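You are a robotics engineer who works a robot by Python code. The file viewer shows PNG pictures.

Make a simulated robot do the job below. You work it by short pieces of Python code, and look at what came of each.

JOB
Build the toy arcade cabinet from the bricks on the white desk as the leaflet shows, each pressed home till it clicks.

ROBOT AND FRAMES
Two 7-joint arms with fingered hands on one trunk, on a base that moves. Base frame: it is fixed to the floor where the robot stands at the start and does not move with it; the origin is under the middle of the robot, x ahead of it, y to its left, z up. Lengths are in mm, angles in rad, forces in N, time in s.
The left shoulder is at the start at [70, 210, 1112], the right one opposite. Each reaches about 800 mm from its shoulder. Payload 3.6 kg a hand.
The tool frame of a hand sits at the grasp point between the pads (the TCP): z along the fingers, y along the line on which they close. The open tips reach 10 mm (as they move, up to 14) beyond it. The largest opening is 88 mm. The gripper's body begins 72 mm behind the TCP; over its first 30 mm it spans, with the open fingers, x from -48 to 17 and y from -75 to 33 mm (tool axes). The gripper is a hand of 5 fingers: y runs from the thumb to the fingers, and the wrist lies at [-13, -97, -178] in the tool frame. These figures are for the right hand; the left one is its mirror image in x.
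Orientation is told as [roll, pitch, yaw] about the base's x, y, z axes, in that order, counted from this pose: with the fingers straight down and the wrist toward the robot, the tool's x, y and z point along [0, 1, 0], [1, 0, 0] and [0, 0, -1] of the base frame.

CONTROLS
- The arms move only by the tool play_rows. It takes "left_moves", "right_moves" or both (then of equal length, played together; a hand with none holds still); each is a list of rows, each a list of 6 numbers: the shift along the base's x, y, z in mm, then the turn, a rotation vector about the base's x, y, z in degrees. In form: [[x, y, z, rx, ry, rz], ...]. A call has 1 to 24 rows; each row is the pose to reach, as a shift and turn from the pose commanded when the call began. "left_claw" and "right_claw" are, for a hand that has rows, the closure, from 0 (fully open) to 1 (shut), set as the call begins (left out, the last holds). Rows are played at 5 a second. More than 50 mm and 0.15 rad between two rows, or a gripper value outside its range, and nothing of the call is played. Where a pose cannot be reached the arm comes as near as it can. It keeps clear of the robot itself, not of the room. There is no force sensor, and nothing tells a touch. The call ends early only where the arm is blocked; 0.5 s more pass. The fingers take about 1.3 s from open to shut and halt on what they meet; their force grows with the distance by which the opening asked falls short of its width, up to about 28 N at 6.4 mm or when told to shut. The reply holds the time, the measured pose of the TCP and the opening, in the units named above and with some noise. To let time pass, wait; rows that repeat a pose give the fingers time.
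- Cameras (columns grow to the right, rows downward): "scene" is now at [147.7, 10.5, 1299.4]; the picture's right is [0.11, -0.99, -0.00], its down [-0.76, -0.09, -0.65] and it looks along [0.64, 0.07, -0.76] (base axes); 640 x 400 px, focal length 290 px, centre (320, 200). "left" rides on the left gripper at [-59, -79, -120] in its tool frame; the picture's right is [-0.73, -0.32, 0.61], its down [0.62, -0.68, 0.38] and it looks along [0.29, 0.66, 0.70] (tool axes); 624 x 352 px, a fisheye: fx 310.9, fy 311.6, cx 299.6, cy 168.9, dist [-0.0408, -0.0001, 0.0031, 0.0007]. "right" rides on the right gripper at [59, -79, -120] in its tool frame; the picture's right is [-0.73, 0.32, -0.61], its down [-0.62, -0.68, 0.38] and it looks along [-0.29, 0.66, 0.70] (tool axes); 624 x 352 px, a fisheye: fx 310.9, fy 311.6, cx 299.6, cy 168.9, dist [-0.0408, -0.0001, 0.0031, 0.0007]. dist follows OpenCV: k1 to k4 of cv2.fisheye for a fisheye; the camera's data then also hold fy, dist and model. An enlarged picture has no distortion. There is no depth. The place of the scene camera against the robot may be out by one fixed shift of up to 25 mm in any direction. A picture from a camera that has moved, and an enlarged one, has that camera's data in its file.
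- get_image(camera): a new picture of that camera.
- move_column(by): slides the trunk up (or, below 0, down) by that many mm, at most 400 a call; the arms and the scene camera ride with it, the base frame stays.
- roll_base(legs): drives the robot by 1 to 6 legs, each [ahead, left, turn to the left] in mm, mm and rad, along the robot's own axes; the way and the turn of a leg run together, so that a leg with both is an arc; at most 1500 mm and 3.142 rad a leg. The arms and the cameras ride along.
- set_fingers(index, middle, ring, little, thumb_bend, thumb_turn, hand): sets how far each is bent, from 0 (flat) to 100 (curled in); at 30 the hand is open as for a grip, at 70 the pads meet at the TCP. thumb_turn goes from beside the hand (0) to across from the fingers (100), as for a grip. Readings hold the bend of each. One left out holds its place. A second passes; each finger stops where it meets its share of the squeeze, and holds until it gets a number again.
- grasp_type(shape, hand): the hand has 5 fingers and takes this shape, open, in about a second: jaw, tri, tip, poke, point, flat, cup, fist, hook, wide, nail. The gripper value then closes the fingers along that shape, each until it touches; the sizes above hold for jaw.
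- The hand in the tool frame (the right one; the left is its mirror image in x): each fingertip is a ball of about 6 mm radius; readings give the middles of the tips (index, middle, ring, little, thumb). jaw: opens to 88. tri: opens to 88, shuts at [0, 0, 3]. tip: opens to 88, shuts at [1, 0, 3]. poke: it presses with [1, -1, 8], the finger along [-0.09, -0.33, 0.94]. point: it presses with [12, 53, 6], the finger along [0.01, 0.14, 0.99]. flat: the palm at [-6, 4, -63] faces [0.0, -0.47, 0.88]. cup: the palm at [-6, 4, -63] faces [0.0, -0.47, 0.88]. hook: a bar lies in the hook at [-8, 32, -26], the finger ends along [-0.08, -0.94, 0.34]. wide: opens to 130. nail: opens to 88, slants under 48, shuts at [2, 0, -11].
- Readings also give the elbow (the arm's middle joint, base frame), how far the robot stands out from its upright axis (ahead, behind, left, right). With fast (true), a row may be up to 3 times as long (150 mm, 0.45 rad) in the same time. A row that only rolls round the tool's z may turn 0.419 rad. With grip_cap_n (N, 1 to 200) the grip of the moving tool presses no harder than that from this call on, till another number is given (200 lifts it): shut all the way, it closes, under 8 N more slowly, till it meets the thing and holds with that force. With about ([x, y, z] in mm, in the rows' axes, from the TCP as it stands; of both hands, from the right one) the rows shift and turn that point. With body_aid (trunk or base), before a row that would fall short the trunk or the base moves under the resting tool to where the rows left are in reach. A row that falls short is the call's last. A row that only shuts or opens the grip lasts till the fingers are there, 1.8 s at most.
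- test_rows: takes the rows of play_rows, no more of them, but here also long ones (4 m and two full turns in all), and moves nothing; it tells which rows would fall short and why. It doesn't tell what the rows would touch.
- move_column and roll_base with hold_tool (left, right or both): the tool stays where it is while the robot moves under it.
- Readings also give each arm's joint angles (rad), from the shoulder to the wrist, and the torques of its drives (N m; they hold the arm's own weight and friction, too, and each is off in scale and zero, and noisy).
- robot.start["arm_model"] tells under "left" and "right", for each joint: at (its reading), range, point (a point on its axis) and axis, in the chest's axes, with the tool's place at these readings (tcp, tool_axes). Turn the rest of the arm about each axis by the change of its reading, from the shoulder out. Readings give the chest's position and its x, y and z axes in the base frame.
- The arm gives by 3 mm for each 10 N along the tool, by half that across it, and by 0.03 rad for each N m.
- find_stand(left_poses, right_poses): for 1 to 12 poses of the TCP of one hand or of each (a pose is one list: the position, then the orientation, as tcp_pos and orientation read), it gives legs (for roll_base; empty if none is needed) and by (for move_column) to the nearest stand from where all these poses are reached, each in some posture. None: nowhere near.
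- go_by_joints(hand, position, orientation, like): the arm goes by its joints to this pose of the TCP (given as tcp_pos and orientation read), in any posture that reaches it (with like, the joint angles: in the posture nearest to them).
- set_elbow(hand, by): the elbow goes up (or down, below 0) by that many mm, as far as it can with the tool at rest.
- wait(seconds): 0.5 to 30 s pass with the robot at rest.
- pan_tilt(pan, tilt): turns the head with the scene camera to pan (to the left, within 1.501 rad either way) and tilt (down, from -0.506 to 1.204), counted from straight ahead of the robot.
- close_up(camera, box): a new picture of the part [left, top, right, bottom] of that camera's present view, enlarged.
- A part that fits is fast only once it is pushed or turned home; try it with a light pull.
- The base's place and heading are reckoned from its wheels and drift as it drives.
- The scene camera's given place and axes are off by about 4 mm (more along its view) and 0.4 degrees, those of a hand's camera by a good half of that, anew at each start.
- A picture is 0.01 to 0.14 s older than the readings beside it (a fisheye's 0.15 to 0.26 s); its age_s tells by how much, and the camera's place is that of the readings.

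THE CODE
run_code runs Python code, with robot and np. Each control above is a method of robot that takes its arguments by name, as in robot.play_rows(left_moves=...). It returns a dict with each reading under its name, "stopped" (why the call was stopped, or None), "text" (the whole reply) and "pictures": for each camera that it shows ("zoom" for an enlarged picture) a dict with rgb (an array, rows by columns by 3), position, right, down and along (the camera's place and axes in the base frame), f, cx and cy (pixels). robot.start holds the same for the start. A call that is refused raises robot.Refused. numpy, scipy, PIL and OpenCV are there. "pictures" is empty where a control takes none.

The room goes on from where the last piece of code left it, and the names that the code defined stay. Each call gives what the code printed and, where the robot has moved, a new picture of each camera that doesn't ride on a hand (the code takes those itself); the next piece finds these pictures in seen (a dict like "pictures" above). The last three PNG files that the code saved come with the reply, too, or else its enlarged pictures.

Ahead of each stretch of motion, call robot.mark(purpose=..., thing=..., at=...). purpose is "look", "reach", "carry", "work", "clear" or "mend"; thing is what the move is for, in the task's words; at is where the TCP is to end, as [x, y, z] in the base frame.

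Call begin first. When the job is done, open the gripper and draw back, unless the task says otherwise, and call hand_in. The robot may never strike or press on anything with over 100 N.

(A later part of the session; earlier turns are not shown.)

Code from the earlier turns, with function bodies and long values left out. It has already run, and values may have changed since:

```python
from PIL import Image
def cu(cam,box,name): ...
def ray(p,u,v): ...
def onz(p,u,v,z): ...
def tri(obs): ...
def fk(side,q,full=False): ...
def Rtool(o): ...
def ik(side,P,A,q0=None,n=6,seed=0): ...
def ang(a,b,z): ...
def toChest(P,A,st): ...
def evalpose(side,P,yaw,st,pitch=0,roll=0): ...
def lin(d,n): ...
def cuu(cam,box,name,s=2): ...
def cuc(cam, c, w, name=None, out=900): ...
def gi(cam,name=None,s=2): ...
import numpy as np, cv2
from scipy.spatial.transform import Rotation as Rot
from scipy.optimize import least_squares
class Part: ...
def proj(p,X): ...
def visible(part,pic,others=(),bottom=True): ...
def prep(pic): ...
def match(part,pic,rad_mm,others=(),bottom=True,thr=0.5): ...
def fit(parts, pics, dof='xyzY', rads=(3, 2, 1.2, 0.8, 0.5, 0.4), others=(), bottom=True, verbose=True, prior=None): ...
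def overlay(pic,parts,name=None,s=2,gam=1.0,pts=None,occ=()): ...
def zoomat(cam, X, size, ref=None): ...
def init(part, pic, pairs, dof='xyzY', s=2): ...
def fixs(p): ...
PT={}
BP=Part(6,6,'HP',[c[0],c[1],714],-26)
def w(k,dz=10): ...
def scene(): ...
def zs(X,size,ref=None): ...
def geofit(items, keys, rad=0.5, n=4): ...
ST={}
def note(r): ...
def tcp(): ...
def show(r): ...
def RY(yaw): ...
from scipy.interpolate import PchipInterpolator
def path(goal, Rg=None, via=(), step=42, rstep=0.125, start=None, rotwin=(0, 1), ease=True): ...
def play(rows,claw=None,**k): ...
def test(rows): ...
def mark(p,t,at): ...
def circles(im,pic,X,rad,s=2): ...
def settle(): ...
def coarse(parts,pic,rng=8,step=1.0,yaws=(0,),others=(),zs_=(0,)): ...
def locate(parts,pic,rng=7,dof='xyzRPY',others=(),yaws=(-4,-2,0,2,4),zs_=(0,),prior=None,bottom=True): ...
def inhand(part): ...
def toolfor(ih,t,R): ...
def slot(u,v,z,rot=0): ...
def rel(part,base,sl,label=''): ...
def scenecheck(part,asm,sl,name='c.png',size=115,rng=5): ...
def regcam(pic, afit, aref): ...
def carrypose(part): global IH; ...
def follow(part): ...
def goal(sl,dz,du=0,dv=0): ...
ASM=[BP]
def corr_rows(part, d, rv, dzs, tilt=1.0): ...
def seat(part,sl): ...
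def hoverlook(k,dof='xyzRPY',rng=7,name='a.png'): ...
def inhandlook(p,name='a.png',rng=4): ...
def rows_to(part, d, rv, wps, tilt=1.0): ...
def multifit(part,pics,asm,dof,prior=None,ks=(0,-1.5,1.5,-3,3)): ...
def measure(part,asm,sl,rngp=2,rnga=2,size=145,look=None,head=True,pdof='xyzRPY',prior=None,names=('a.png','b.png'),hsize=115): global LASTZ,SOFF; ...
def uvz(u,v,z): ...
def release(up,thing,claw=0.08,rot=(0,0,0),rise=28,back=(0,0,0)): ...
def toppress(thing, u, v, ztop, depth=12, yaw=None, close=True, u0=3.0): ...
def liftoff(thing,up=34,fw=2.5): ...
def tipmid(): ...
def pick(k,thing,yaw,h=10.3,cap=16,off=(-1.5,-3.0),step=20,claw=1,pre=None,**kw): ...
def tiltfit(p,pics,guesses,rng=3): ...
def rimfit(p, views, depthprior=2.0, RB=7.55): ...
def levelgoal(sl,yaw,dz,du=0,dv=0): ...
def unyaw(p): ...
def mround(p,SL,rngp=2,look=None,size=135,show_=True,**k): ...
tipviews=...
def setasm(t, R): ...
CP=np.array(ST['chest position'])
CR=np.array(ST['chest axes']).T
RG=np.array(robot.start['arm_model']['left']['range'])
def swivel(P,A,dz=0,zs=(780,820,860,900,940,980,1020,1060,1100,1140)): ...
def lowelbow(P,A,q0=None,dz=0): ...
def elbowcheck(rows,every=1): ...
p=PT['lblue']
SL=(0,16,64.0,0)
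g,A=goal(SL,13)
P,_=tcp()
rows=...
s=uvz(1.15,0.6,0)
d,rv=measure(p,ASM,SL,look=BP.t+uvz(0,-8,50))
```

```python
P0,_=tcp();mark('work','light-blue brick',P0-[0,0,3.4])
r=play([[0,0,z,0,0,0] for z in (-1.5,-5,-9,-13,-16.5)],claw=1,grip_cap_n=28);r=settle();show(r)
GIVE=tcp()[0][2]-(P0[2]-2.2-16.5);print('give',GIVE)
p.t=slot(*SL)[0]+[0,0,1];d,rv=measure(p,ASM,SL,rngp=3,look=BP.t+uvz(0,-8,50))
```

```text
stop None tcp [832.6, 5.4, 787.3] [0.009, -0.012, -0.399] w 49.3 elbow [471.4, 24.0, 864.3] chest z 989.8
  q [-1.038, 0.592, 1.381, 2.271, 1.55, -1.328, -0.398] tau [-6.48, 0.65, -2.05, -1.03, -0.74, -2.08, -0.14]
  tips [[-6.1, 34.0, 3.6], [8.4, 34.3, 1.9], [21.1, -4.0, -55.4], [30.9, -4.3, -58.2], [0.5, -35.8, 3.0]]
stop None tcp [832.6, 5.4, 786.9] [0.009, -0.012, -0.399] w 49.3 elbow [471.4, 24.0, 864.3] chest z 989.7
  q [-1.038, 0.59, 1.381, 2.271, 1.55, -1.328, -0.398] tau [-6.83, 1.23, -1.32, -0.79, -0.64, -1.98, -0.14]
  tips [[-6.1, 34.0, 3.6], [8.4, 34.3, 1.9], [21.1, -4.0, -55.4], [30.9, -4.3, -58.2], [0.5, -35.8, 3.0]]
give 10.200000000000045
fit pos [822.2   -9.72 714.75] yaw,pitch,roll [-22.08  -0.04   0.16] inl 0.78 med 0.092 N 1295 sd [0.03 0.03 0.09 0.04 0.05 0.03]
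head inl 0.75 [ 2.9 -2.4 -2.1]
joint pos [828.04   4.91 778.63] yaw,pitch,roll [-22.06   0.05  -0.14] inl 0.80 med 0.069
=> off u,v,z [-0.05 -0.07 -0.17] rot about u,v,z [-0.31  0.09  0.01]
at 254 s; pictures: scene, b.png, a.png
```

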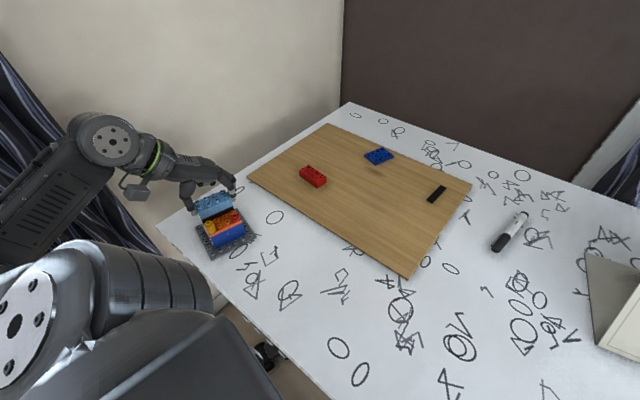

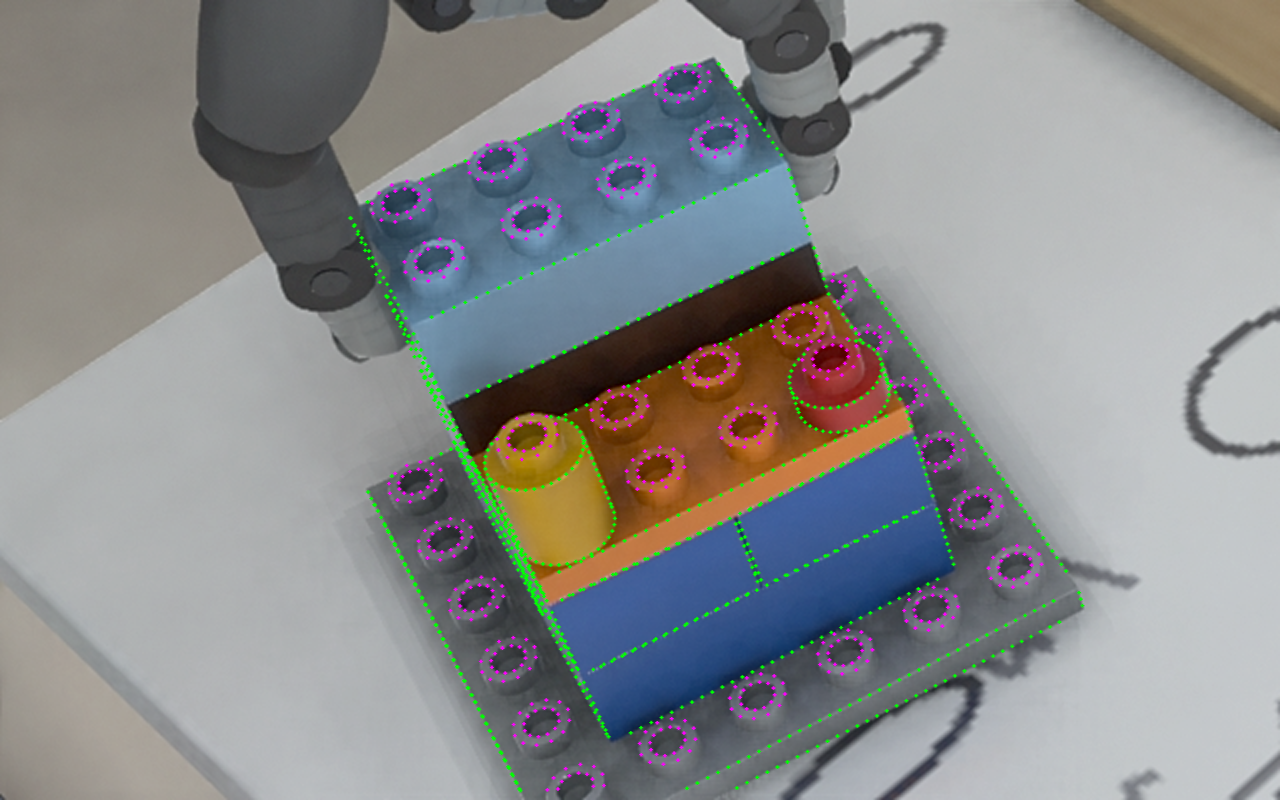

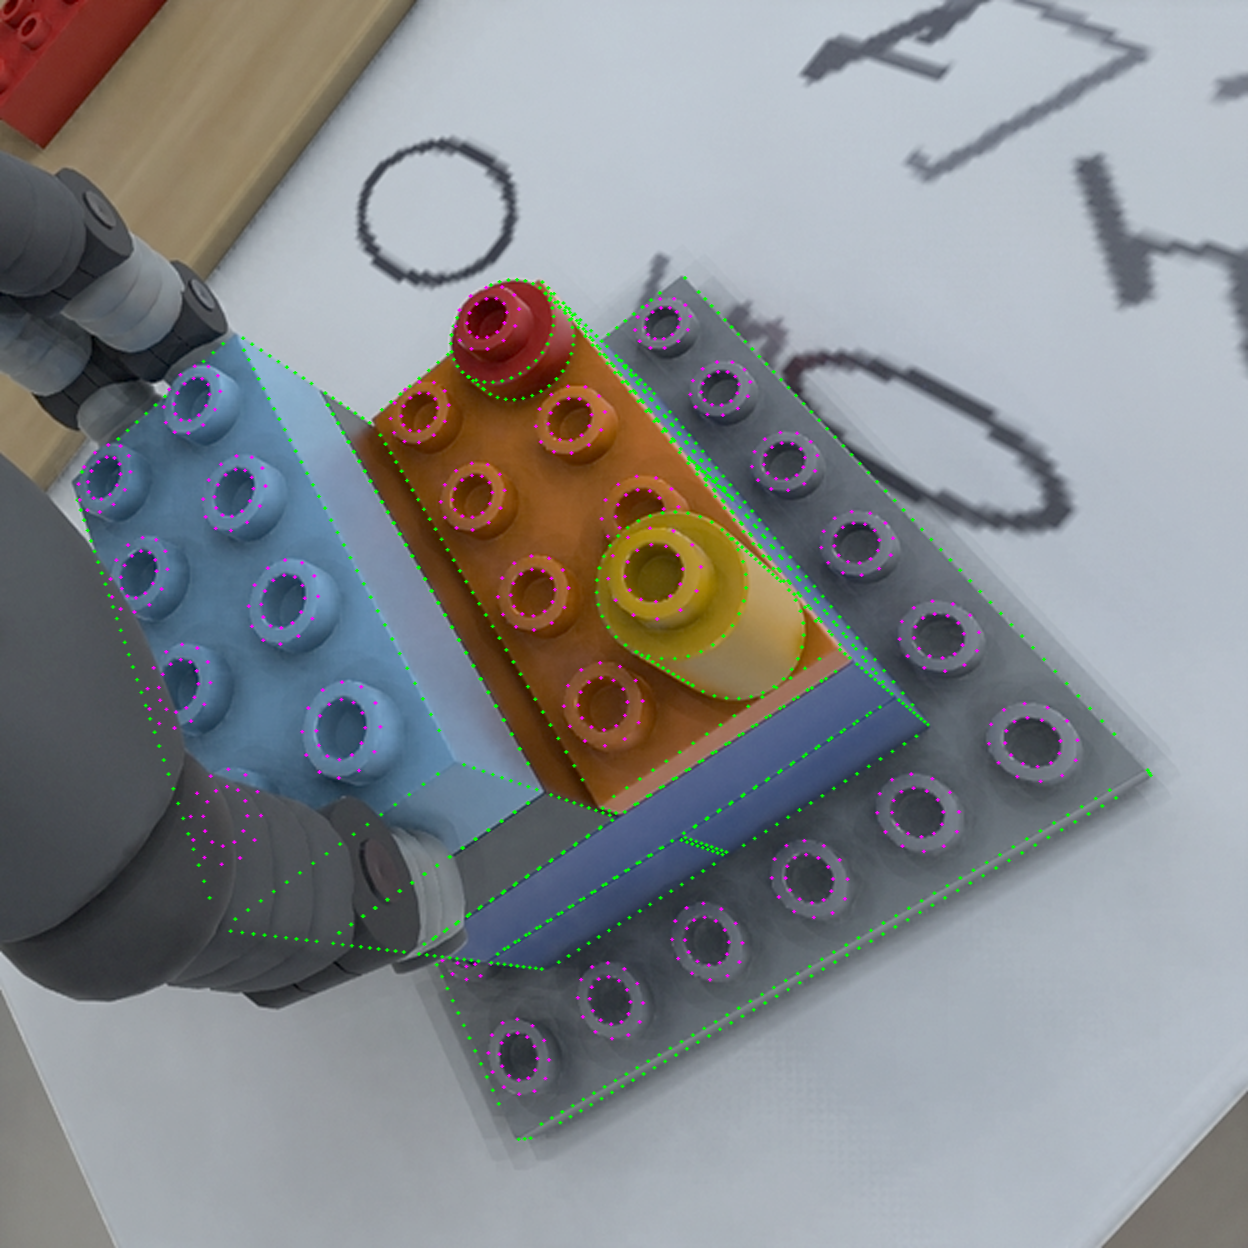

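```python
seat(p,SL)
r=release(GIVE,'light-blue brick',claw=0.06,rise=36)
p=PT['blueplate'];print(p,p.nx,p.ny)
zc=zs(p.t,120);q=p.copy();q.t[2]=724.1;locate(q,zc,rng=10,dof='xyY',yaws=(-2,0,2));overlay(zc,[q],'b.png')
print(q)
A=RY(65);g=q.t+[0,0,0]-A@np.array([-3.8,-1.7,0]);g[2]=765
for via,rw in (([[880,-10,835],[1050,-75,820]],(0.35,1.0)),([[880,-10,835],[1050,-75,820]],(0.45,1.0)),([[880,-10,835],[1050,-75,820]],(0.2,1.0))):
    rows=path(g,A,via=via,rotwin=rw,rstep=0.135);print(len(rows))
    if test(rows): elbowcheck(rows,2);break
```

```text
stop None tcp [832.6, 5.1, 787.6] [0.004, -0.007, -0.402] w 48.9 elbow [473.6, 26.1, 862.5] chest z 990.2
  q [-1.04, 0.597, 1.391, 2.271, 1.559, -1.34, -0.391] tau [-3.94, 4.32, 5.37, -0.16, -0.22, 0.19, -0.09]
  tips [[-6.1, 34.0, 3.6], [8.4, 34.3, 1.9], [21.1, -4.0, -55.4], [30.9, -4.3, -58.2], [0.5, -35.8, 3.0]]
stop None tcp [833.4, 7.5, 820.9] [0.005, -0.003, -0.401] w 80.6 elbow [478.0, 38.1, 883.8] chest z 989.9
  q [-1.101, 0.649, 1.515, 2.272, 1.646, -1.375, -0.34] tau [-3.43, 4.85, 7.08, -0.57, 0.31, 0.53, 0.03]
  tips [[-7.0, 47.0, 3.7], [6.9, 48.4, 2.9], [21.1, -5.6, -46.9], [30.2, -7.3, -52.3], [0.4, -48.1, 2.3]]
pos [1218.97 -167.5   724.7 ] yaw,pitch,roll [-24.96   0.     0.  ] 4 3
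fit pos [1216.54 -172.99  724.1 ] yaw,pitch,roll [-25.01   0.     0.  ] inl 0.87 med 0.080 N 444 sd [0.05 0.04 0.11]
pos [1216.54 -172.99  724.1 ] yaw,pitch,roll [-25.01   0.     0.  ]
21
left hand would fall short: row 21 (row 21: joint 1, 2 at its end (1 is at the shoulder); short by 13.0 mm and 0.07 rad; another posture of the arm reaches the last pose; with body_aid the robot looks for a place from which the rows are in reach)
left fingertips at the last pose, as now bent (base frame): [[1239.0, -131.0, 763.0], [1227.0, -124.0, 763.0], [1191.0, -167.0, 813.0], [1183.0, -164.0, 818.0], [1192.0, -214.0, 764.0]]
24
left hand would fall short: row 24 (row 24: joint 1, 2 at its end (1 is at the shoulder); short by 12.0 mm and 0.07 rad; another posture of the arm reaches the last pose; with body_aid the robot looks for a place from which the rows are in reach)
left fingertips at the last pose, as now bent (base frame): [[1239.0, -131.0, 763.0], [1227.0, -124.0, 763.0], [1191.0, -167.0, 813.0], [1183.0, -164.0, 818.0], [1192.0, -214.0, 764.0]]
18
left hand would fall short: row 18 (row 18: joint 1, 2 at its end (1 is at the shoulder); short by 13.0 mm and 0.052 rad; another posture of the arm reaches the last pose; with body_aid the robot looks for a place from which the rows are in reach)
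left fingertips at the last pose, as now bent (base frame): [[1239.0, -131.0, 763.0], [1227.0, -124.0, 763.0], [1191.0, -167.0, 813.0], [1183.0, -164.0, 818.0], [1192.0, -214.0, 764.0]]
at 257 s; pictures: scene, b.png
```

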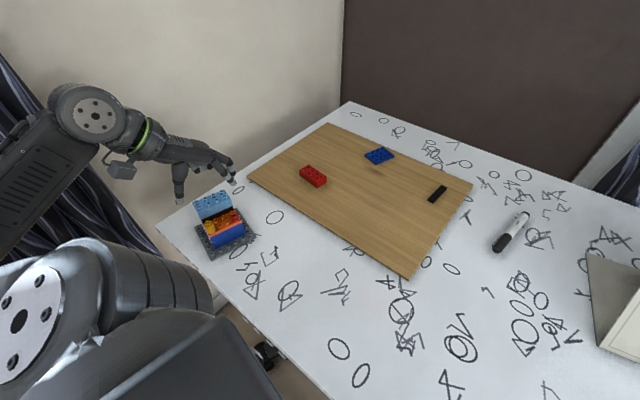

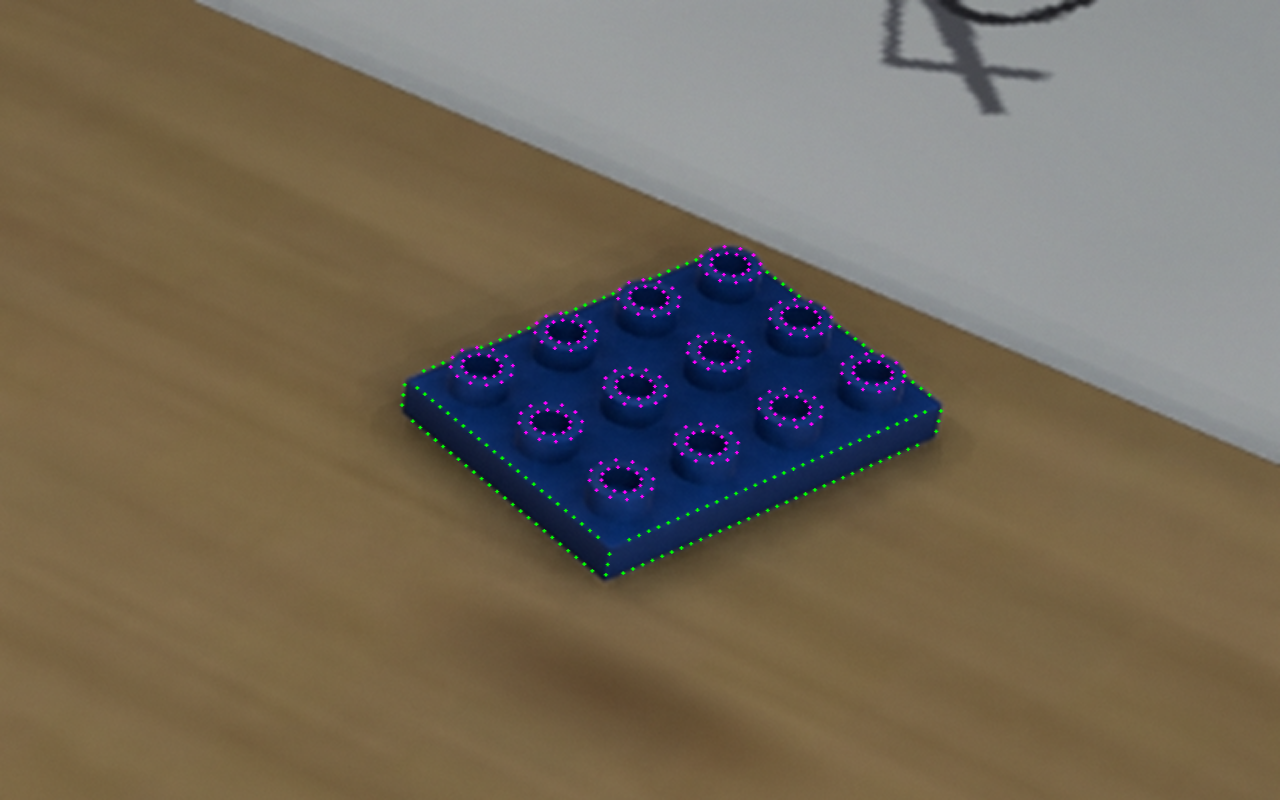

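```python
def kpath(keys,step=42,rstep=0.135,start=None,Rend=None,nmax=24):
    # keys: [(xyz, yaw in degrees)], the last is the goal; rows are spaced by distance and turn together
    P0,R0=start or tcp();y0=np.degrees(np.arctan2(R0[1,1],R0[0,1]))
    K=np.array([np.r_[P0,y0]]+[np.r_[k,y] for k,y in keys],float)
    d=np.r_[0,np.cumsum(np.maximum(np.linalg.norm(np.diff(K[:,:3],axis=0),axis=1)/step,np.abs(np.radians(np.diff(K[:,3])))/rstep))]
    f=PchipInterpolator(d/d[-1],K);ss=np.linspace(0,1,400);F=f(ss)
    m=np.r_[0,np.cumsum(np.maximum(np.linalg.norm(np.diff(F[:,:3],axis=0),axis=1)/step,np.abs(np.radians(np.diff(F[:,3])))/rstep))]
    T0=Rot.from_matrix(R0@RY(y0).T).as_rotvec();T1=Rot.from_matrix(Rend@RY(K[-1,3]).T).as_rotvec() if Rend is not None else np.zeros(3)
    n=min(nmax,int(np.ceil(m[-1]))+2);w=np.ones(n);w[0]=w[-1]=0.5
    if n>5: w[1]=w[-2]=0.85
    if m[-1]/w.sum()>1.08: w=np.ones(n)
    s=np.interp(np.cumsum(w)/w.sum()*m[-1],m,ss);rows=[]
    for si in s:
        x=f(si);R=Rot.from_rotvec(T0*(1-si)+T1*si).as_matrix()@RY(x[3])
        rows.append([float(v) for v in np.r_[x[:3]-P0,np.degrees(Rot.from_matrix(R@R0.T).as_rotvec())]])
    return rows
swivel(g,A,zs=(900,940,980,1020,1060));swivel([g[0],g[1],712],A,zs=(900,940,980,1020,1060))
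for keys in ([([880,-10,833],-22),([1060,-70,815],-20),([1160,-125,795],10),(g,65)],[([880,-10,833],-22),([1080,-75,805],-22),([1180,-135,785],5),(g,65)]):
    rows=kpath(keys);print(len(rows))
    if test(rows): elbowcheck(rows,2);break
```

```text
[ 906. -132. 1020.] [ 1.74  0.64 -2.14  1.    1.3  -1.39  1.84]
    [ 909. -136.  980.] [ 1.57  0.63 -2.01  0.94  1.18 -1.36  1.85]
    [ 914. -166. 1020.] [ 1.76  0.5  -2.53  0.94  1.58 -1.15  1.9 ]
20
left hand would fall short: row 19, 20 (row 19: joint 1, 2 at its end (1 is at the shoulder); short by 4.0 mm and 0.087 rad; another posture of the arm reaches the last pose; with body_aid the robot looks for a place from which the rows are in reach)
left fingertips at the last pose, as now bent (base frame): [[1239.0, -131.0, 763.0], [1227.0, -124.0, 763.0], [1191.0, -167.0, 813.0], [1183.0, -164.0, 818.0], [1192.0, -214.0, 764.0]]
20
left hand would fall short: row 19, 20 (row 19: joint 1, 2 at its end (1 is at the shoulder); short by 3.0 mm and 0.105 rad; another posture of the arm reaches the last pose; with body_aid the robot looks for a place from which the rows are in reach)
left fingertips at the last pose, as now bent (base frame): [[1239.0, -131.0, 763.0], [1227.0, -124.0, 763.0], [1191.0, -167.0, 813.0], [1183.0, -164.0, 818.0], [1192.0, -214.0, 764.0]]
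at 257 s; pictures: scene
```

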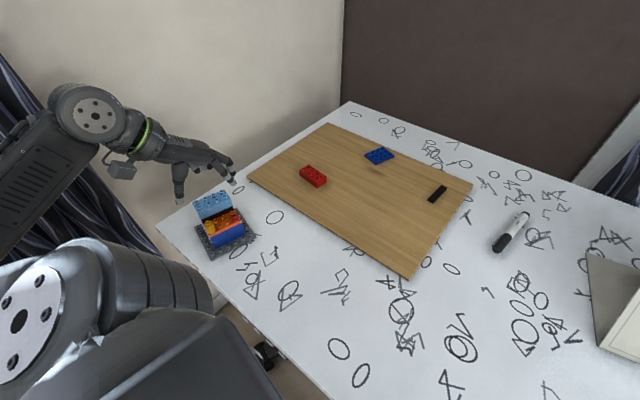

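```python
def margin(P,A,q0,dz=0,dx=0,dy=0,dh=0):
    Rz=Rot.from_euler('z',dh,degrees=True).as_matrix();C=CP+CR@[dx,dy,dz];R=Rz@CR
    Pc=R.T@(np.array(P,float)-C);Ac=R.T@A
    def f(q):
        a,b,pts=fk('left',q,True);m=np.minimum(q-RG[:,0],RG[:,1]-q)
        return np.r_[a-Pc,200*Rot.from_matrix(b@Ac.T).as_rotvec(),8*np.maximum(0,0.25-m)]
    s=least_squares(f,np.clip(q0,RG[:,0]+.01,RG[:,1]-.01),bounds=(RG[:,0],RG[:,1]),max_nfev=80);q=s.x
    return round(float(np.linalg.norm(s.fun[:6])),1),round(float(np.minimum(q-RG[:,0],RG[:,1]-q).min()),2),q.round(2),(R@fk('left',q,True)[2][3]+C).round(0)
qm=[-1.0,2.4,0.6,1.2,1.3,-1.2,1.9];qs=[0.71,2.12,-1.17,1.97,2.47,-1.35,-2.1]
for kw in ({},{'dz':-50},{'dz':-100},{'dz':40},{'dx':50},{'dx':50,'dz':-30},{'dh':-10},{'dh':-15},{'dx':80},{'dh':-20,'dz':30}):
    print(kw)
    for P_,A_,q_ in (([g[0],g[1],712],RY(65),qm),([g[0],g[1],760],RY(65),qm),([830,0,825],RY(-112),qs)): print('    ',*margin(P_,A_,q_,**kw))
```

```text
{}
     39.5 0.0 [-1.15  2.57  0.4   1.28  1.56 -0.95  2.07] [ 897. -135. 1074.]
     20.6 0.0 [-1.15  2.57  0.51  1.19  1.58 -1.11  1.96] [ 897. -137. 1076.]
     0.1 0.07 [ 0.41  2.24 -1.03  1.86  2.7  -1.34 -2.27] [ 630.   44. 1153.]
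{'dz': -50}
     19.9 0.0 [-1.15  2.57  0.51  1.18  1.58 -1.12  1.95] [ 897. -137. 1026.]
     6.5 0.0 [-1.15  2.57  0.64  1.08  1.57 -1.28  1.84] [ 897. -140. 1029.]
     0.4 0.0 [ 0.29  2.39 -0.95  1.85  2.85 -1.41 -2.36] [ 632.   12. 1145.]
{'dz': -100}
     6.1 0.0 [-1.15  2.57  0.65  1.08  1.57 -1.28  1.83] [ 897. -140.  979.]
     0.3 0.0 [-1.13  2.57  0.76  1.    1.54 -1.41  1.74] [ 895. -142.  987.]
     22.6 0.0 [ 0.35  2.5  -0.91  1.9   2.86 -1.41 -2.3 ] [ 605.   -7. 1115.]
{'dz': 40}
     59.4 0.0 [-1.15  2.57  0.32  1.35  1.52 -0.83  2.17] [ 896. -133. 1113.]
     36.0 0.0 [-1.15  2.57  0.42  1.26  1.57 -0.98  2.05] [ 897. -135. 1114.]
     0.0 0.16 [ 0.39  2.16 -1.08  1.86  2.66 -1.25 -2.29] [ 643.   53. 1174.]
{'dx': 50}
     8.0 0.0 [-1.15  2.57  0.39  1.35  1.55 -1.03  2.13] [ 945. -148. 1074.]
     0.1 0.04 [-1.11  2.5   0.52  1.34  1.51 -1.2   2.05] [ 937. -132. 1082.]
     0.1 0.08 [ 0.49  2.35 -1.19  1.95  2.69 -1.33 -2.37] [ 645.   20. 1168.]
{'dx': 50, 'dz': -30}
     0.1 0.0 [-1.15  2.51  0.52  1.33  1.5  -1.17  2.07] [ 941. -135. 1043.]
     0.1 0.06 [-1.04  2.5   0.51  1.35  1.54 -1.24  2.01] [ 930. -129. 1068.]
     0.1 0.0 [ 0.51  2.39 -1.15  1.94  2.71 -1.41 -2.35] [ 634.   13. 1147.]
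{'dh': -10}
     0.5 0.0 [-1.15  2.54  0.14  1.18  1.79 -0.92  2.  ] [ 936. -196. 1069.]
     0.1 0.08 [-1.07  2.4   0.36  1.23  1.6  -1.14  1.97] [ 924. -156. 1080.]
     0.1 0.05 [ 0.61  2.39 -1.37  1.86  2.69 -1.36 -2.37] [ 642.   15. 1161.]
{'dh': -15}
     0.1 0.07 [-1.08  2.36  0.17  1.27  1.63 -0.98  2.06] [ 943. -179. 1070.]
     0.0 0.21 [-0.94  2.33  0.17  1.32  1.62 -1.08  2.  ] [ 931. -164. 1094.]
     0.1 0.04 [ 0.66  2.46 -1.51  1.85  2.7  -1.38 -2.44] [ 651.   -2. 1166.]
{'dx': 80}
     0.1 0.01 [-1.15  2.47  0.46  1.47  1.42 -1.13  2.2 ] [ 966. -131. 1070.]
     0.1 0.12 [-1.03  2.45  0.47  1.51  1.46 -1.2   2.13] [ 953. -121. 1096.]
     0.1 0.08 [ 0.52  2.41 -1.28  1.98  2.67 -1.33 -2.44] [ 656.    5. 1176.]
{'dh': -20, 'dz': 30}
     0.1 0.08 [-1.07  2.31  0.    1.3   1.66 -0.86  2.12] [ 959. -202. 1095.]
     0.0 0.25 [-0.9   2.23  0.05  1.36  1.57 -1.02  2.07] [ 944. -172. 1116.]
     0.1 0.09 [ 0.71  2.47 -1.7   1.82  2.7  -1.32 -2.53] [ 672.  -11. 1187.]
at 257 s; pictures: none, as the robot has not moved
```

```python
import itertools,time
ok=[];t0=time.time()
for z1,y1,(x2,yy2),z2,y2 in itertools.product((790,820),(-22,-45),((1080,-75),(1060,-10),(1040,-150)),(780,820),(-22,-45)):
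    keys=[([880,-8,828],-22),([960,-20+(yy2+20)*0.4,z1],y1),([x2,yy2,z2],y2),([1180,-140,800],5),(g,65)]
    rows=kpath(keys,step=46,rstep=0.14)
    try: t=robot.test_rows(left_moves=rows)['text']
    except Exception as e: t=str(e)
    if t.startswith('every'): ok.append(keys);print('OK',z1,y1,x2,yy2,z2,y2,len(rows))
print(len(ok),time.time()-t0,t[:200])
```

```text
0 16.757495164871216 left hand would fall short: row 22, 23 (row 22: joint 1, 2 at its end (1 is at the shoulder); short by 5.0 mm and 0.052 rad; another posture of the arm reaches the last pose; with body_aid the robot l
at 257 s; pictures: scene
```

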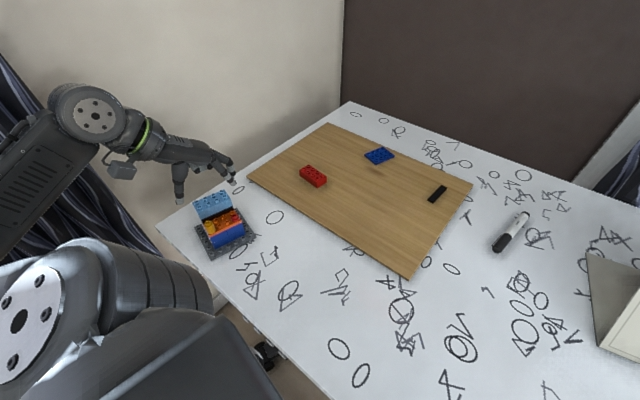

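```python
GB=g.copy();PT['blueplate'].t=q.t.copy();PT['blueplate'].R=q.R.copy()
Es=CR@fk('left',np.array([0,np.pi/2,0,2,1.5,-1.2,0]),True)[2][3]+CP
def wristof(P,A):
    Pc=CR.T@(np.array(P,float)-CP);e,qq=lowelbow(P,A);return e,qq
for x in (1025,1035,1045,1055):
    P_=np.array([x,-98+(1040-x)*0.45,812.]);e,qq=lowelbow(P_,RY(-22));print(P_,e,qq.round(2))
print(Es)
```

```text
[1025.    -91.25  812.  ] [694.  50. 862.] [-0.15  1.1   0.52  2.    1.2  -1.41  0.07]
[1035.    -95.75  812.  ] [704.  46. 862.] [-0.08  1.1   0.45  1.97  1.18 -1.41  0.08]
[1045.   -100.25  812.  ] [714.  43. 862.] [-0.    1.1   0.37  1.94  1.17 -1.41  0.08]
[1055.   -104.75  812.  ] [724.  39. 863.] [ 0.08  1.1   0.3   1.91  1.16 -1.41  0.08]
[723.45602236  69.40969905 991.01507777]
at 257 s; pictures: none, as the robot has not moved
```

```python
A=RY(-22)
def f(x):
    P_=np.array([x[7],-98+(1040-x[7])*0.45,812.]);a,b,pts=fk('left',x[:7],True)
    return np.r_[a-CR.T@(P_-CP),200*Rot.from_matrix(b@(CR.T@A).T).as_rotvec(),100*(x[1]-np.pi/2),10*x[0]]
s=least_squares(f,[0,1.57,0.4,1.95,1.5,-0.9,0,1040]);print(s.x.round(2),s.cost)
xm=s.x[7]-6;PM=np.array([xm,-98+(1040-xm)*0.45,812.])
mark('reach','blue 3x4 plate',GB)
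rows=path(PM,A,via=[[880,-10,832]])
if 1000<xm<1080 and test(rows):
    r=play(rows)
    r=note(robot.grasp_type(shape='nail',hand='left'));show(r)
    rows=kpath([([1150,-135,795],10),(GB,65)]);print(len(rows));test(rows)
```

```text
[ 0.00000e+00  1.57000e+00 -1.00000e-02  1.86000e+00  1.43000e+00
 -9.30000e-01  2.30000e-01  1.06934e+03] 7.922083476976806e-27
every row is in reach
left fingertips at the last pose, as now bent (base frame): [[1103.0, -133.0, 810.0], [1109.0, -121.0, 810.0], [1065.0, -87.0, 860.0], [1067.0, -78.0, 865.0], [1018.0, -91.0, 811.0]]
stop None tcp [1063.5, -109.8, 811.5] [-0.007, 0.0, -0.388] w 80.6 elbow [716.3, 71.5, 983.5] chest z 990.0
  q [-0.867, 1.525, 0.894, 1.895, 1.428, -0.969, 0.216] tau [6.69, 6.73, 7.72, -0.25, -0.15, 0.67, 0.09]
  tips [[-7.0, 47.0, 3.7], [6.9, 48.4, 2.9], [21.1, -5.6, -46.9], [30.2, -7.3, -52.3], [0.4, -48.1, 2.3]]
stop None tcp [1063.7, -110.0, 811.4] [-0.007, -0.001, -0.388] w 82.1 elbow [714.9, 73.7, 979.7] chest z 990.0
  q [-0.867, 1.524, 0.894, 1.897, 1.426, -0.967, 0.218] tau [6.86, 6.77, 8.47, -0.42, 0.03, 0.57, 0.0]
  tips [[-0.2, 49.5, 2.2], [7.0, -2.7, -38.3], [21.1, -5.6, -46.9], [30.2, -7.3, -52.3], [0.1, -50.0, 0.9]]
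14
every row is in reach
left fingertips at the last pose, as now bent (base frame): [[1234.0, -124.0, 764.0], [1205.0, -169.0, 805.0], [1191.0, -165.0, 814.0], [1182.0, -163.0, 819.0], [1191.0, -214.0, 766.0]]
at 260 s; pictures: scene
```

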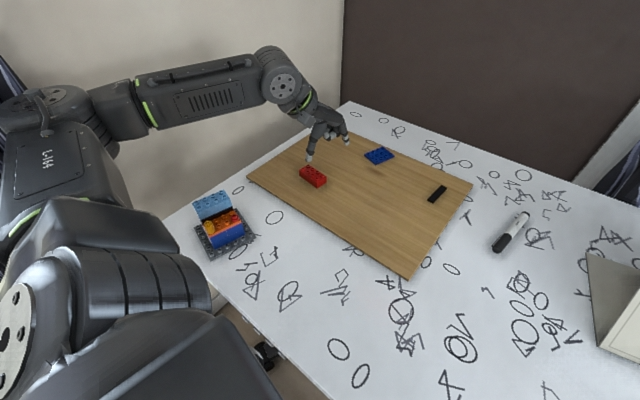

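```python
ext=rows+[list(np.array(rows[-1])+[0,0,-dz,0,0,0]) for dz in (25,53)]
if test(ext): elbowcheck(rows,2)
```

```text
every row is in reach
left fingertips at the last pose, as now bent (base frame): [[1234.0, -124.0, 711.0], [1205.0, -169.0, 752.0], [1191.0, -165.0, 761.0], [1182.0, -163.0, 766.0], [1191.0, -214.0, 713.0]]
[1075. -113.  810.] lowest elbow [742.  30. 862.] [ 0.21  1.09  0.16  1.86  1.09 -1.41  0.14]
[1113. -123.  803.] lowest elbow [774.  13. 867.] [ 0.45  1.06 -0.11  1.77  0.91 -1.41  0.39]
[1146. -133.  796.] lowest elbow [803.   0. 886.] [ 0.71  1.06 -0.44  1.67  0.79 -1.41  0.69]
[1169. -143.  789.] lowest elbow [830. -12. 920.] [ 1.03  1.07 -0.89  1.56  0.77 -1.41  1.03]
[1189. -152.  782.] lowest elbow [858. -36. 959.] [ 1.37  1.   -1.38  1.42  0.84 -1.41  1.34]
[1205. -161.  774.] lowest elbow [884. -74. 992.] [ 1.59  0.86 -1.75  1.24  0.99 -1.41  1.6 ]
[1213. -168.  767.] lowest elbow [ 902. -117. 1010.] [ 1.69  0.7  -2.01  1.05  1.19 -1.41  1.79]
at 260 s; pictures: scene
```

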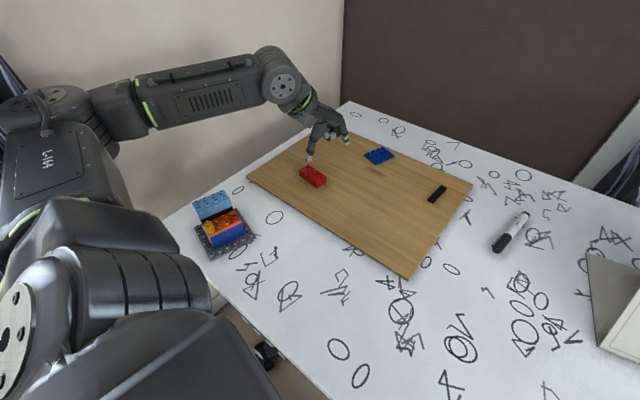

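```python
r=play(rows,claw=0.43);r=settle();show(r)
p=PT['blueplate'];hoverlook('blueplate',rng=8);gi('left','c.png')
zc=zs(p.t+[0,0,25],130);Image.fromarray(zc['rgb']).resize((1280,800),Image.BICUBIC).save('b.png')
```

```text
stop None tcp [1212.3, -169.3, 766.6] [-0.002, 0.007, 1.133] w 50.0 elbow [902.8, -143.1, 1045.7] chest z 963.0
  q [-1.175, 2.578, 0.625, 1.073, 1.587, -1.265, 1.852] tau [16.11, 2.12, 4.98, -3.55, -0.36, 0.01, 0.01]
  tips [[0.4, 30.6, -10.3], [7.3, -2.3, -40.0], [21.1, -5.6, -46.9], [30.2, -7.3, -52.3], [-1.3, -31.8, -9.8]]
stop None tcp [1212.2, -169.1, 767.0] [-0.001, 0.005, 1.133] w 50.0 elbow [902.8, -143.1, 1045.7] chest z 962.6
  q [-1.175, 2.576, 0.628, 1.072, 1.585, -1.267, 1.85] tau [16.0, 2.24, 4.41, -3.58, -0.4, 0.04, 0.06]
  tips [[0.4, 30.6, -10.3], [7.3, -2.3, -40.0], [21.1, -5.6, -46.9], [30.2, -7.3, -52.3], [-1.3, -31.8, -9.8]]
fit pos [1219.23 -172.42  725.32] yaw,pitch,roll [-25.22  -0.14   0.05] inl 0.95 med 0.043 N 465 sd [0.03 0.12 0.2  0.21 0.2  0.09]
at 265 s; pictures: scene, a.png, c.png, b.png
```

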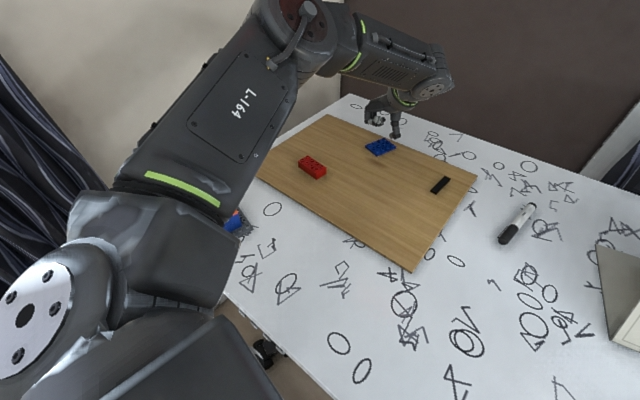

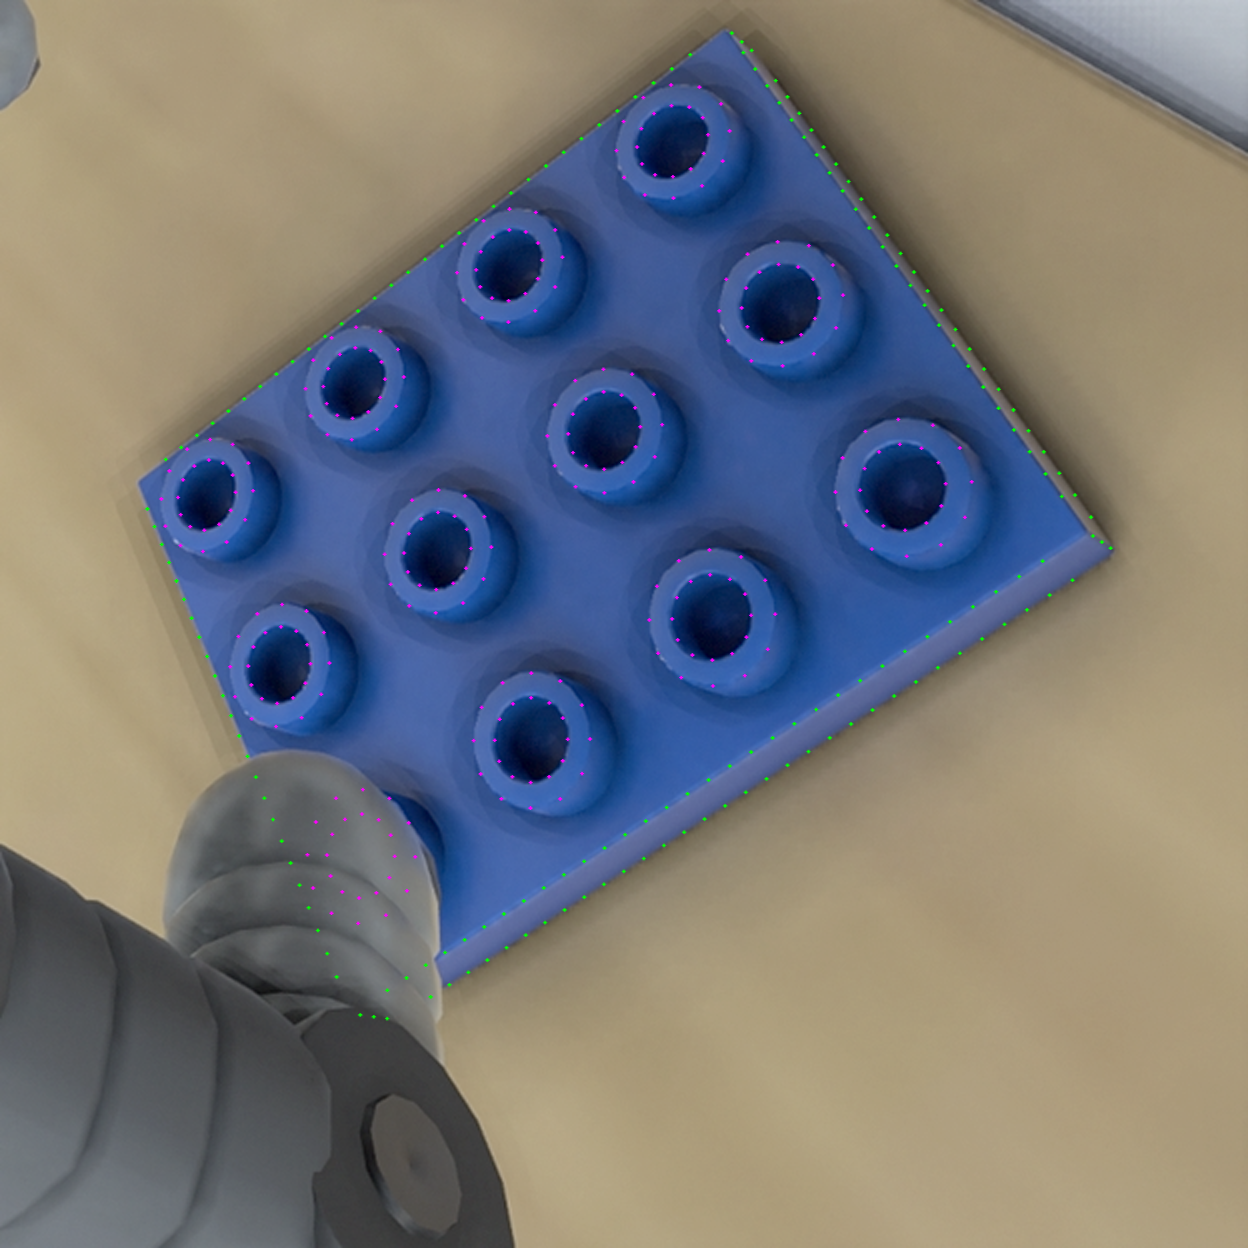

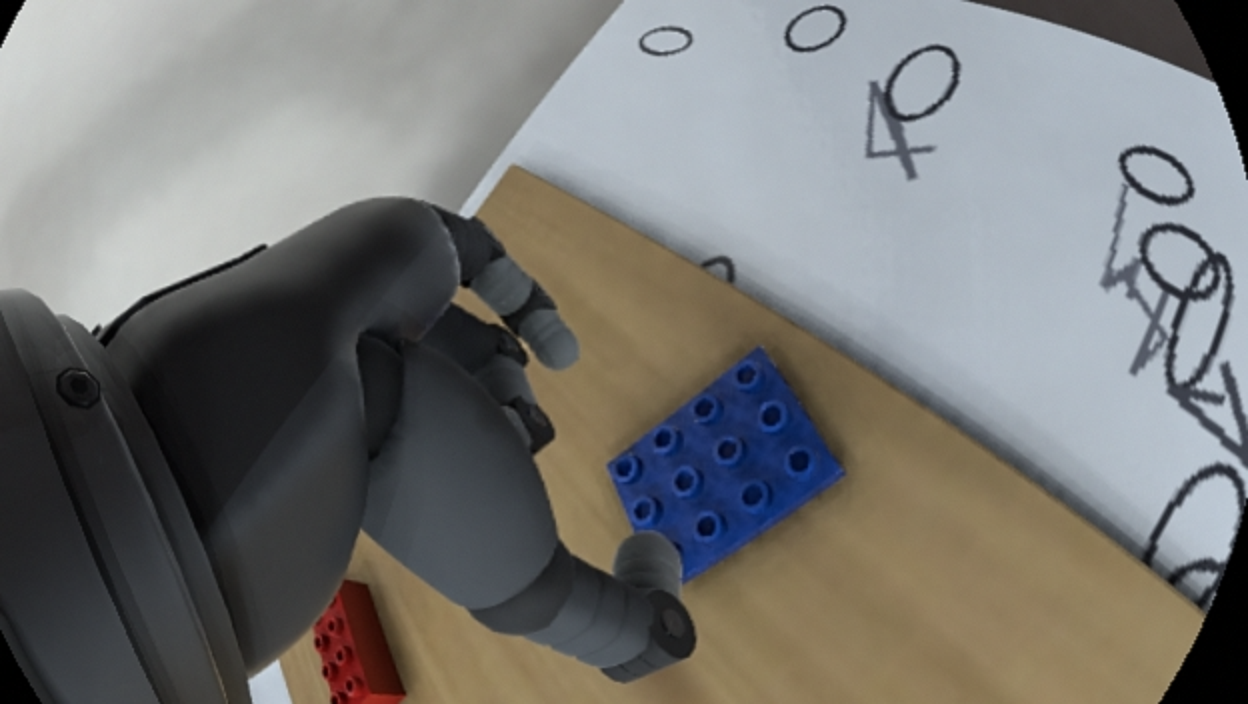

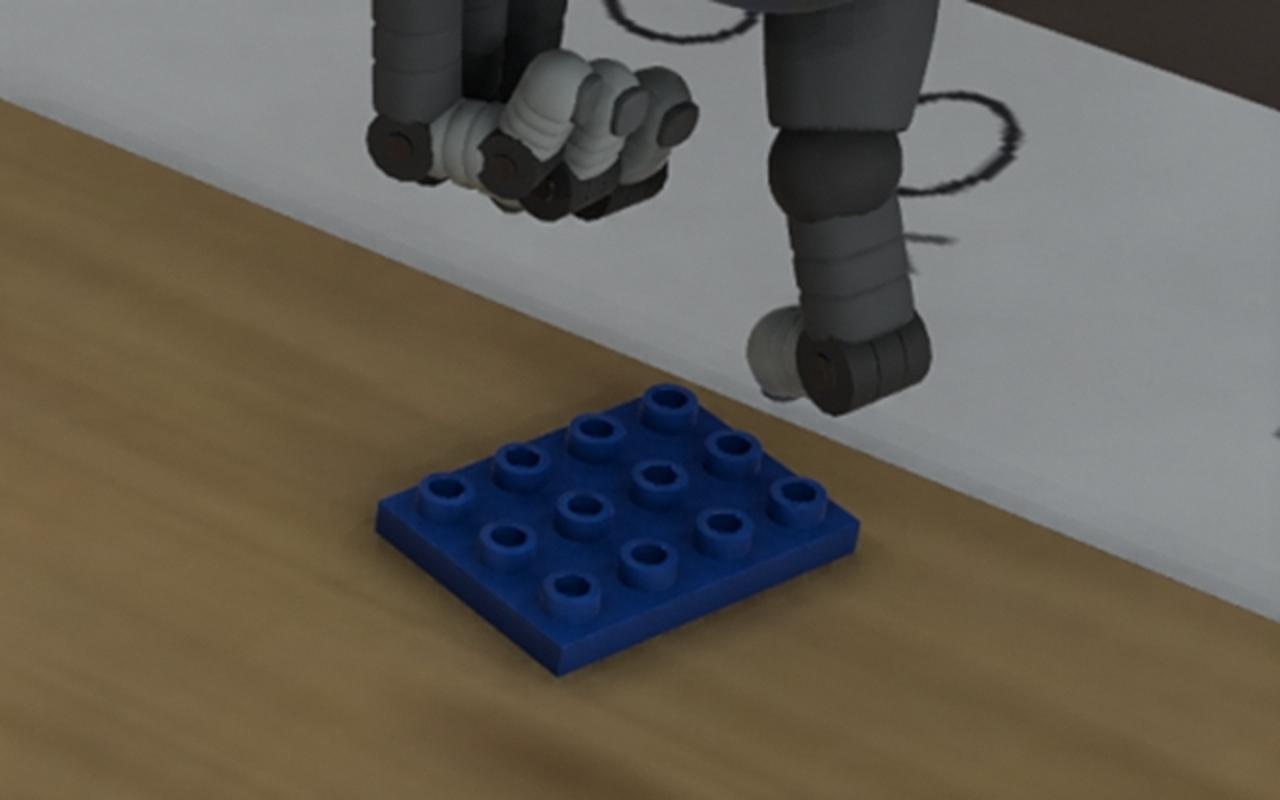

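```python
A=RY(p.ypr[0]+90);g=p.t-A@np.array([-4.0,-2.3,0]);g[2]=723.5
mark('reach','blue 3x4 plate',[g[0],g[1],716])
rows=path(g,A,via=[[g[0],g[1],745]],step=14,rotwin=(0,0.5))
ext=rows+[list(np.array(rows[-1])+[0,0,-10,0,0,0])]
if test(ext):
    r=play(rows);r=settle();show(r)
    hoverlook('blueplate',rng=4,name='c.png')
    P,A=tcp();print('part in tool',(A.T@(p.t-P)).round(1))
    Z1,Z2=tipviews(p,size=95,hz=8)
```

```text
left hand would fall short: row 1, 2, 3, 4, 5 (row 1: joint 1, 2 at its end (1 is at the shoulder); short by 10.0 mm and 0.017 rad; another posture of the arm reaches the last pose; with body_aid the robot looks for a place from which the rows are in reach)
left fingertips at the last pose, as now bent (base frame): [[1230.0, -140.0, 723.0], [1209.0, -168.0, 753.0], [1195.0, -165.0, 760.0], [1187.0, -162.0, 765.0], [1204.0, -198.0, 723.0]]
at 265 s; pictures: scene
```

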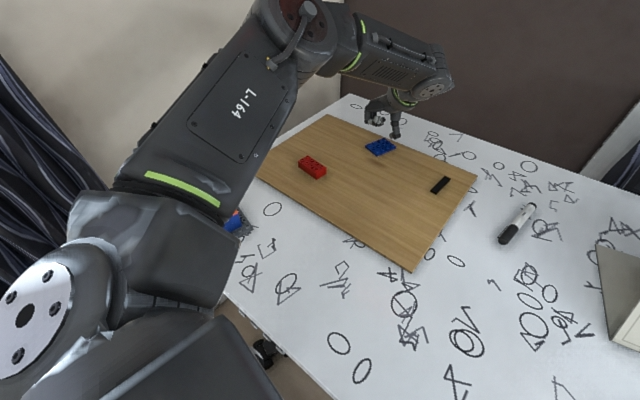

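```python
print(ST['right_tcp_pos'],ST['stands out'],ST['chest position'],ST['trunk travel left (down, up)'])
poses=[('plate pick',[g[0],g[1],714],64.8,[qm]),('plate up',[g[0],g[1],745],64.8,[qm]),('stack-112',[830,0,790],-112,[qs]),('stack-112 hi',[830,0,835],-112,[qs]),
 ('tile',[1156,-338,713],-101,[[0.8,0.6,-1.2,0.9,2.0,-1.0,-1.0],qm]),('red',[1050,-75,735],-103.5,[[0.9,1.5,-1.3,1.3,2.3,-1,-1.6]]),
 ('stack-22',[826,-8,816],-22,[[0.94,2.45,-1.5,2.25,2.3,-0.46,-0.87],[-1.05,0.63,1.44,2.26,1.6,-1.37,-0.37]]),('stack-22 hi',[826,-8,850],-22,[[0.94,2.45,-1.5,2.25,2.3,-0.46,-0.87],[-1.05,0.63,1.44,2.26,1.6,-1.37,-0.37]])]
for kw in ({'dh':-8,'dz':-28},{'dh':-12,'dz':-28},{'dh':-12,'dz':10},{'dh':-12,'dz':10,'dy':0,'dx':0},{'dz':-95}):
    print(kw)
    for nm,P_,y_,qq in poses:
        print('   ',nm,*[margin(P_,RY(y_),q_,**kw)[:3] for q_ in qq])
```

```text
[758.4, -860.1, 829.6] [693.0, 267.0, 479.0, 586.0] [492.6, -402.2, 962.6] [-499.0, 441.0]
{'dh': -8, 'dz': -28}
    plate pick (0.1, 0.0, array([-1.15,  2.47,  0.37,  1.16,  1.64, -1.1 ,  1.95]))
    plate up (0.1, 0.06, array([-1.09,  2.43,  0.42,  1.18,  1.61, -1.17,  1.92]))
    stack-112 (0.1, 0.07, array([ 0.58,  2.34, -1.32,  1.87,  2.69, -1.34, -2.36]))
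    stack-112 hi (0.3, 0.0, array([ 0.46,  2.45, -1.24,  1.86,  2.81, -1.41, -2.42]))
    tile (0.0, 0.25, array([ 1.62,  0.85, -1.97,  0.98,  2.48, -1.16, -1.49])) (8.5, 0.0, array([-1.15,  2.57,  0.2 ,  1.07,  0.25,  1.01,  1.22]))
    red (0.1, 0.08, array([-0.48,  1.84, -0.06,  1.26,  2.66, -1.33, -1.96]))
    stack-22 (23.7, 0.0, array([ 1.87,  2.57, -1.44,  2.25,  1.75, -1.41, -0.3 ])) (6.7, 0.0, array([-1.15,  0.44,  1.69,  2.31,  1.72, -1.41, -0.36]))
    stack-22 hi (16.7, 0.0, array([ 1.8 ,  2.57, -1.32,  2.24,  1.84, -1.41, -0.28])) (20.9, 0.0, array([-1.15,  0.45,  1.78,  2.32,  1.77, -1.41, -0.33]))
{'dh': -12, 'dz': -28}
    plate pick (0.1, 0.08, array([-1.07,  2.38,  0.28,  1.23,  1.62, -1.07,  1.99]))
    plate up (0.0, 0.16, array([-1.  ,  2.36,  0.3 ,  1.26,  1.6 , -1.14,  1.95]))
    stack-112 (0.1, 0.06, array([ 0.64,  2.4 , -1.44,  1.86,  2.69, -1.35, -2.4 ]))
    stack-112 hi (0.3, 0.0, array([ 0.47,  2.51, -1.36,  1.85,  2.84, -1.41, -2.5 ]))
    tile (0.0, 0.25, array([ 1.58,  0.99, -1.87,  1.07,  2.38, -1.16, -1.44])) (0.2, 0.0, array([-1.15,  2.43,  0.28,  1.07,  0.11,  1.03,  1.28]))
    red (0.1, 0.08, array([-0.08,  1.83, -0.48,  1.29,  2.66, -1.33, -1.98]))
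    stack-22 (46.7, 0.0, array([ 1.77,  2.57, -1.41,  2.17,  1.79, -1.41, -0.31])) (12.1, 0.0, array([-1.15,  0.33,  1.73,  2.3 ,  1.73, -1.41, -0.42]))
    stack-22 hi (42.0, 0.0, array([ 1.7 ,  2.57, -1.3 ,  2.16,  1.87, -1.41, -0.3 ])) (26.2, 0.0, array([-1.15,  0.34,  1.82,  2.31,  1.78, -1.41, -0.39]))
{'dh': -12, 'dz': 10}
    plate pick (0.4, 0.0, array([-1.15,  2.49,  0.13,  1.19,  1.77, -0.91,  2.01]))
    plate up (0.1, 0.06, array([-1.09,  2.39,  0.27,  1.23,  1.62, -1.06,  2.  ]))
    stack-112 (0.0, 0.15, array([ 0.65,  2.33, -1.51,  1.85,  2.66, -1.27, -2.42]))
    stack-112 hi (0.1, 0.04, array([ 0.63,  2.42, -1.42,  1.86,  2.7 , -1.37, -2.4 ]))
    tile (0.0, 0.25, array([ 1.39,  0.97, -1.66,  1.02,  2.28, -1.16, -1.46])) (12.6, 0.0, array([-1.15,  2.56,  0.01,  1.15,  0.48,  0.95,  1.03]))
    red (0.1, 0.13, array([-0.24,  1.76, -0.37,  1.26,  2.65, -1.28, -2.02]))
    stack-22 (47.1, 0.0, array([ 0.75,  2.57, -1.68,  2.13,  2.86, -0.49, -1.31])) (0.1, 0.01, array([-1.14,  0.31,  1.63,  2.28,  1.66, -1.4 , -0.46]))
    stack-22 hi (47.3, 0.0, array([ 1.77,  2.57, -1.42,  2.17,  1.79, -1.41, -0.31])) (10.4, 0.0, array([-1.15,  0.33,  1.72,  2.3 ,  1.72, -1.41, -0.42]))
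{'dh': -12, 'dz': 10, 'dy': 0, 'dx': 0}
    plate pick (0.4, 0.0, array([-1.15,  2.49,  0.13,  1.19,  1.77, -0.91,  2.01]))
    plate up (0.1, 0.06, array([-1.09,  2.39,  0.27,  1.23,  1.62, -1.06,  2.  ]))
    stack-112 (0.0, 0.15, array([ 0.65,  2.33, -1.51,  1.85,  2.66, -1.27, -2.42]))
    stack-112 hi (0.1, 0.04, array([ 0.63,  2.42, -1.42,  1.86,  2.7 , -1.37, -2.4 ]))
    tile (0.0, 0.25, array([ 1.39,  0.97, -1.66,  1.02,  2.28, -1.16, -1.46])) (12.6, 0.0, array([-1.15,  2.56,  0.01,  1.15,  0.48,  0.95,  1.03]))
    red (0.1, 0.13, array([-0.24,  1.76, -0.37,  1.26,  2.65, -1.28, -2.02]))
    stack-22 (47.1, 0.0, array([ 0.75,  2.57, -1.68,  2.13,  2.86, -0.49, -1.31])) (0.1, 0.01, array([-1.14,  0.31,  1.63,  2.28,  1.66, -1.4 , -0.46]))
    stack-22 hi (47.3, 0.0, array([ 1.77,  2.57, -1.42,  2.17,  1.79, -1.41, -0.31])) (10.4, 0.0, array([-1.15,  0.33,  1.72,  2.3 ,  1.72, -1.41, -0.42]))
{'dz': -95}
    plate pick (8.0, 0.0, array([-1.15,  2.57,  0.63,  1.08,  1.57, -1.26,  1.83]))
    plate up (2.1, 0.0, array([-1.15,  2.57,  0.73,  1.01,  1.55, -1.36,  1.76]))
    stack-112 (4.3, 0.0, array([ 0.29,  2.42, -0.95,  1.86,  2.86, -1.41, -2.35]))
    stack-112 hi (25.0, 0.0, array([ 0.36,  2.51, -0.91,  1.9 ,  2.86, -1.41, -2.3 ]))
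    tile (0.1, 0.11, array([ 1.75,  0.56, -2.09,  0.77,  2.64, -1.3 , -1.5 ])) (24.7, 0.0, array([-1.15,  2.56,  0.67,  1.07,  2.86, -1.05, -1.54]))
    red (12.7, 0.0, array([ 2.32,  1.24, -2.57,  1.27,  2.5 , -1.41, -1.74]))
    stack-22 (0.0, 0.12, array([ 1.56,  2.45, -1.2 ,  2.27,  1.98, -1.21, -0.25])) (22.1, 0.0, array([-1.15,  0.72,  1.78,  2.32,  1.8 , -1.41, -0.19]))
    stack-22 hi (0.0, 0.12, array([ 1.45,  2.44, -1.05,  2.22,  2.08, -1.23, -0.26])) (36.1, 0.0, array([-1.15,  0.74,  1.87,  2.3 ,  1.85, -1.41, -0.16]))
at 265 s; pictures: none, as the robot has not moved
```

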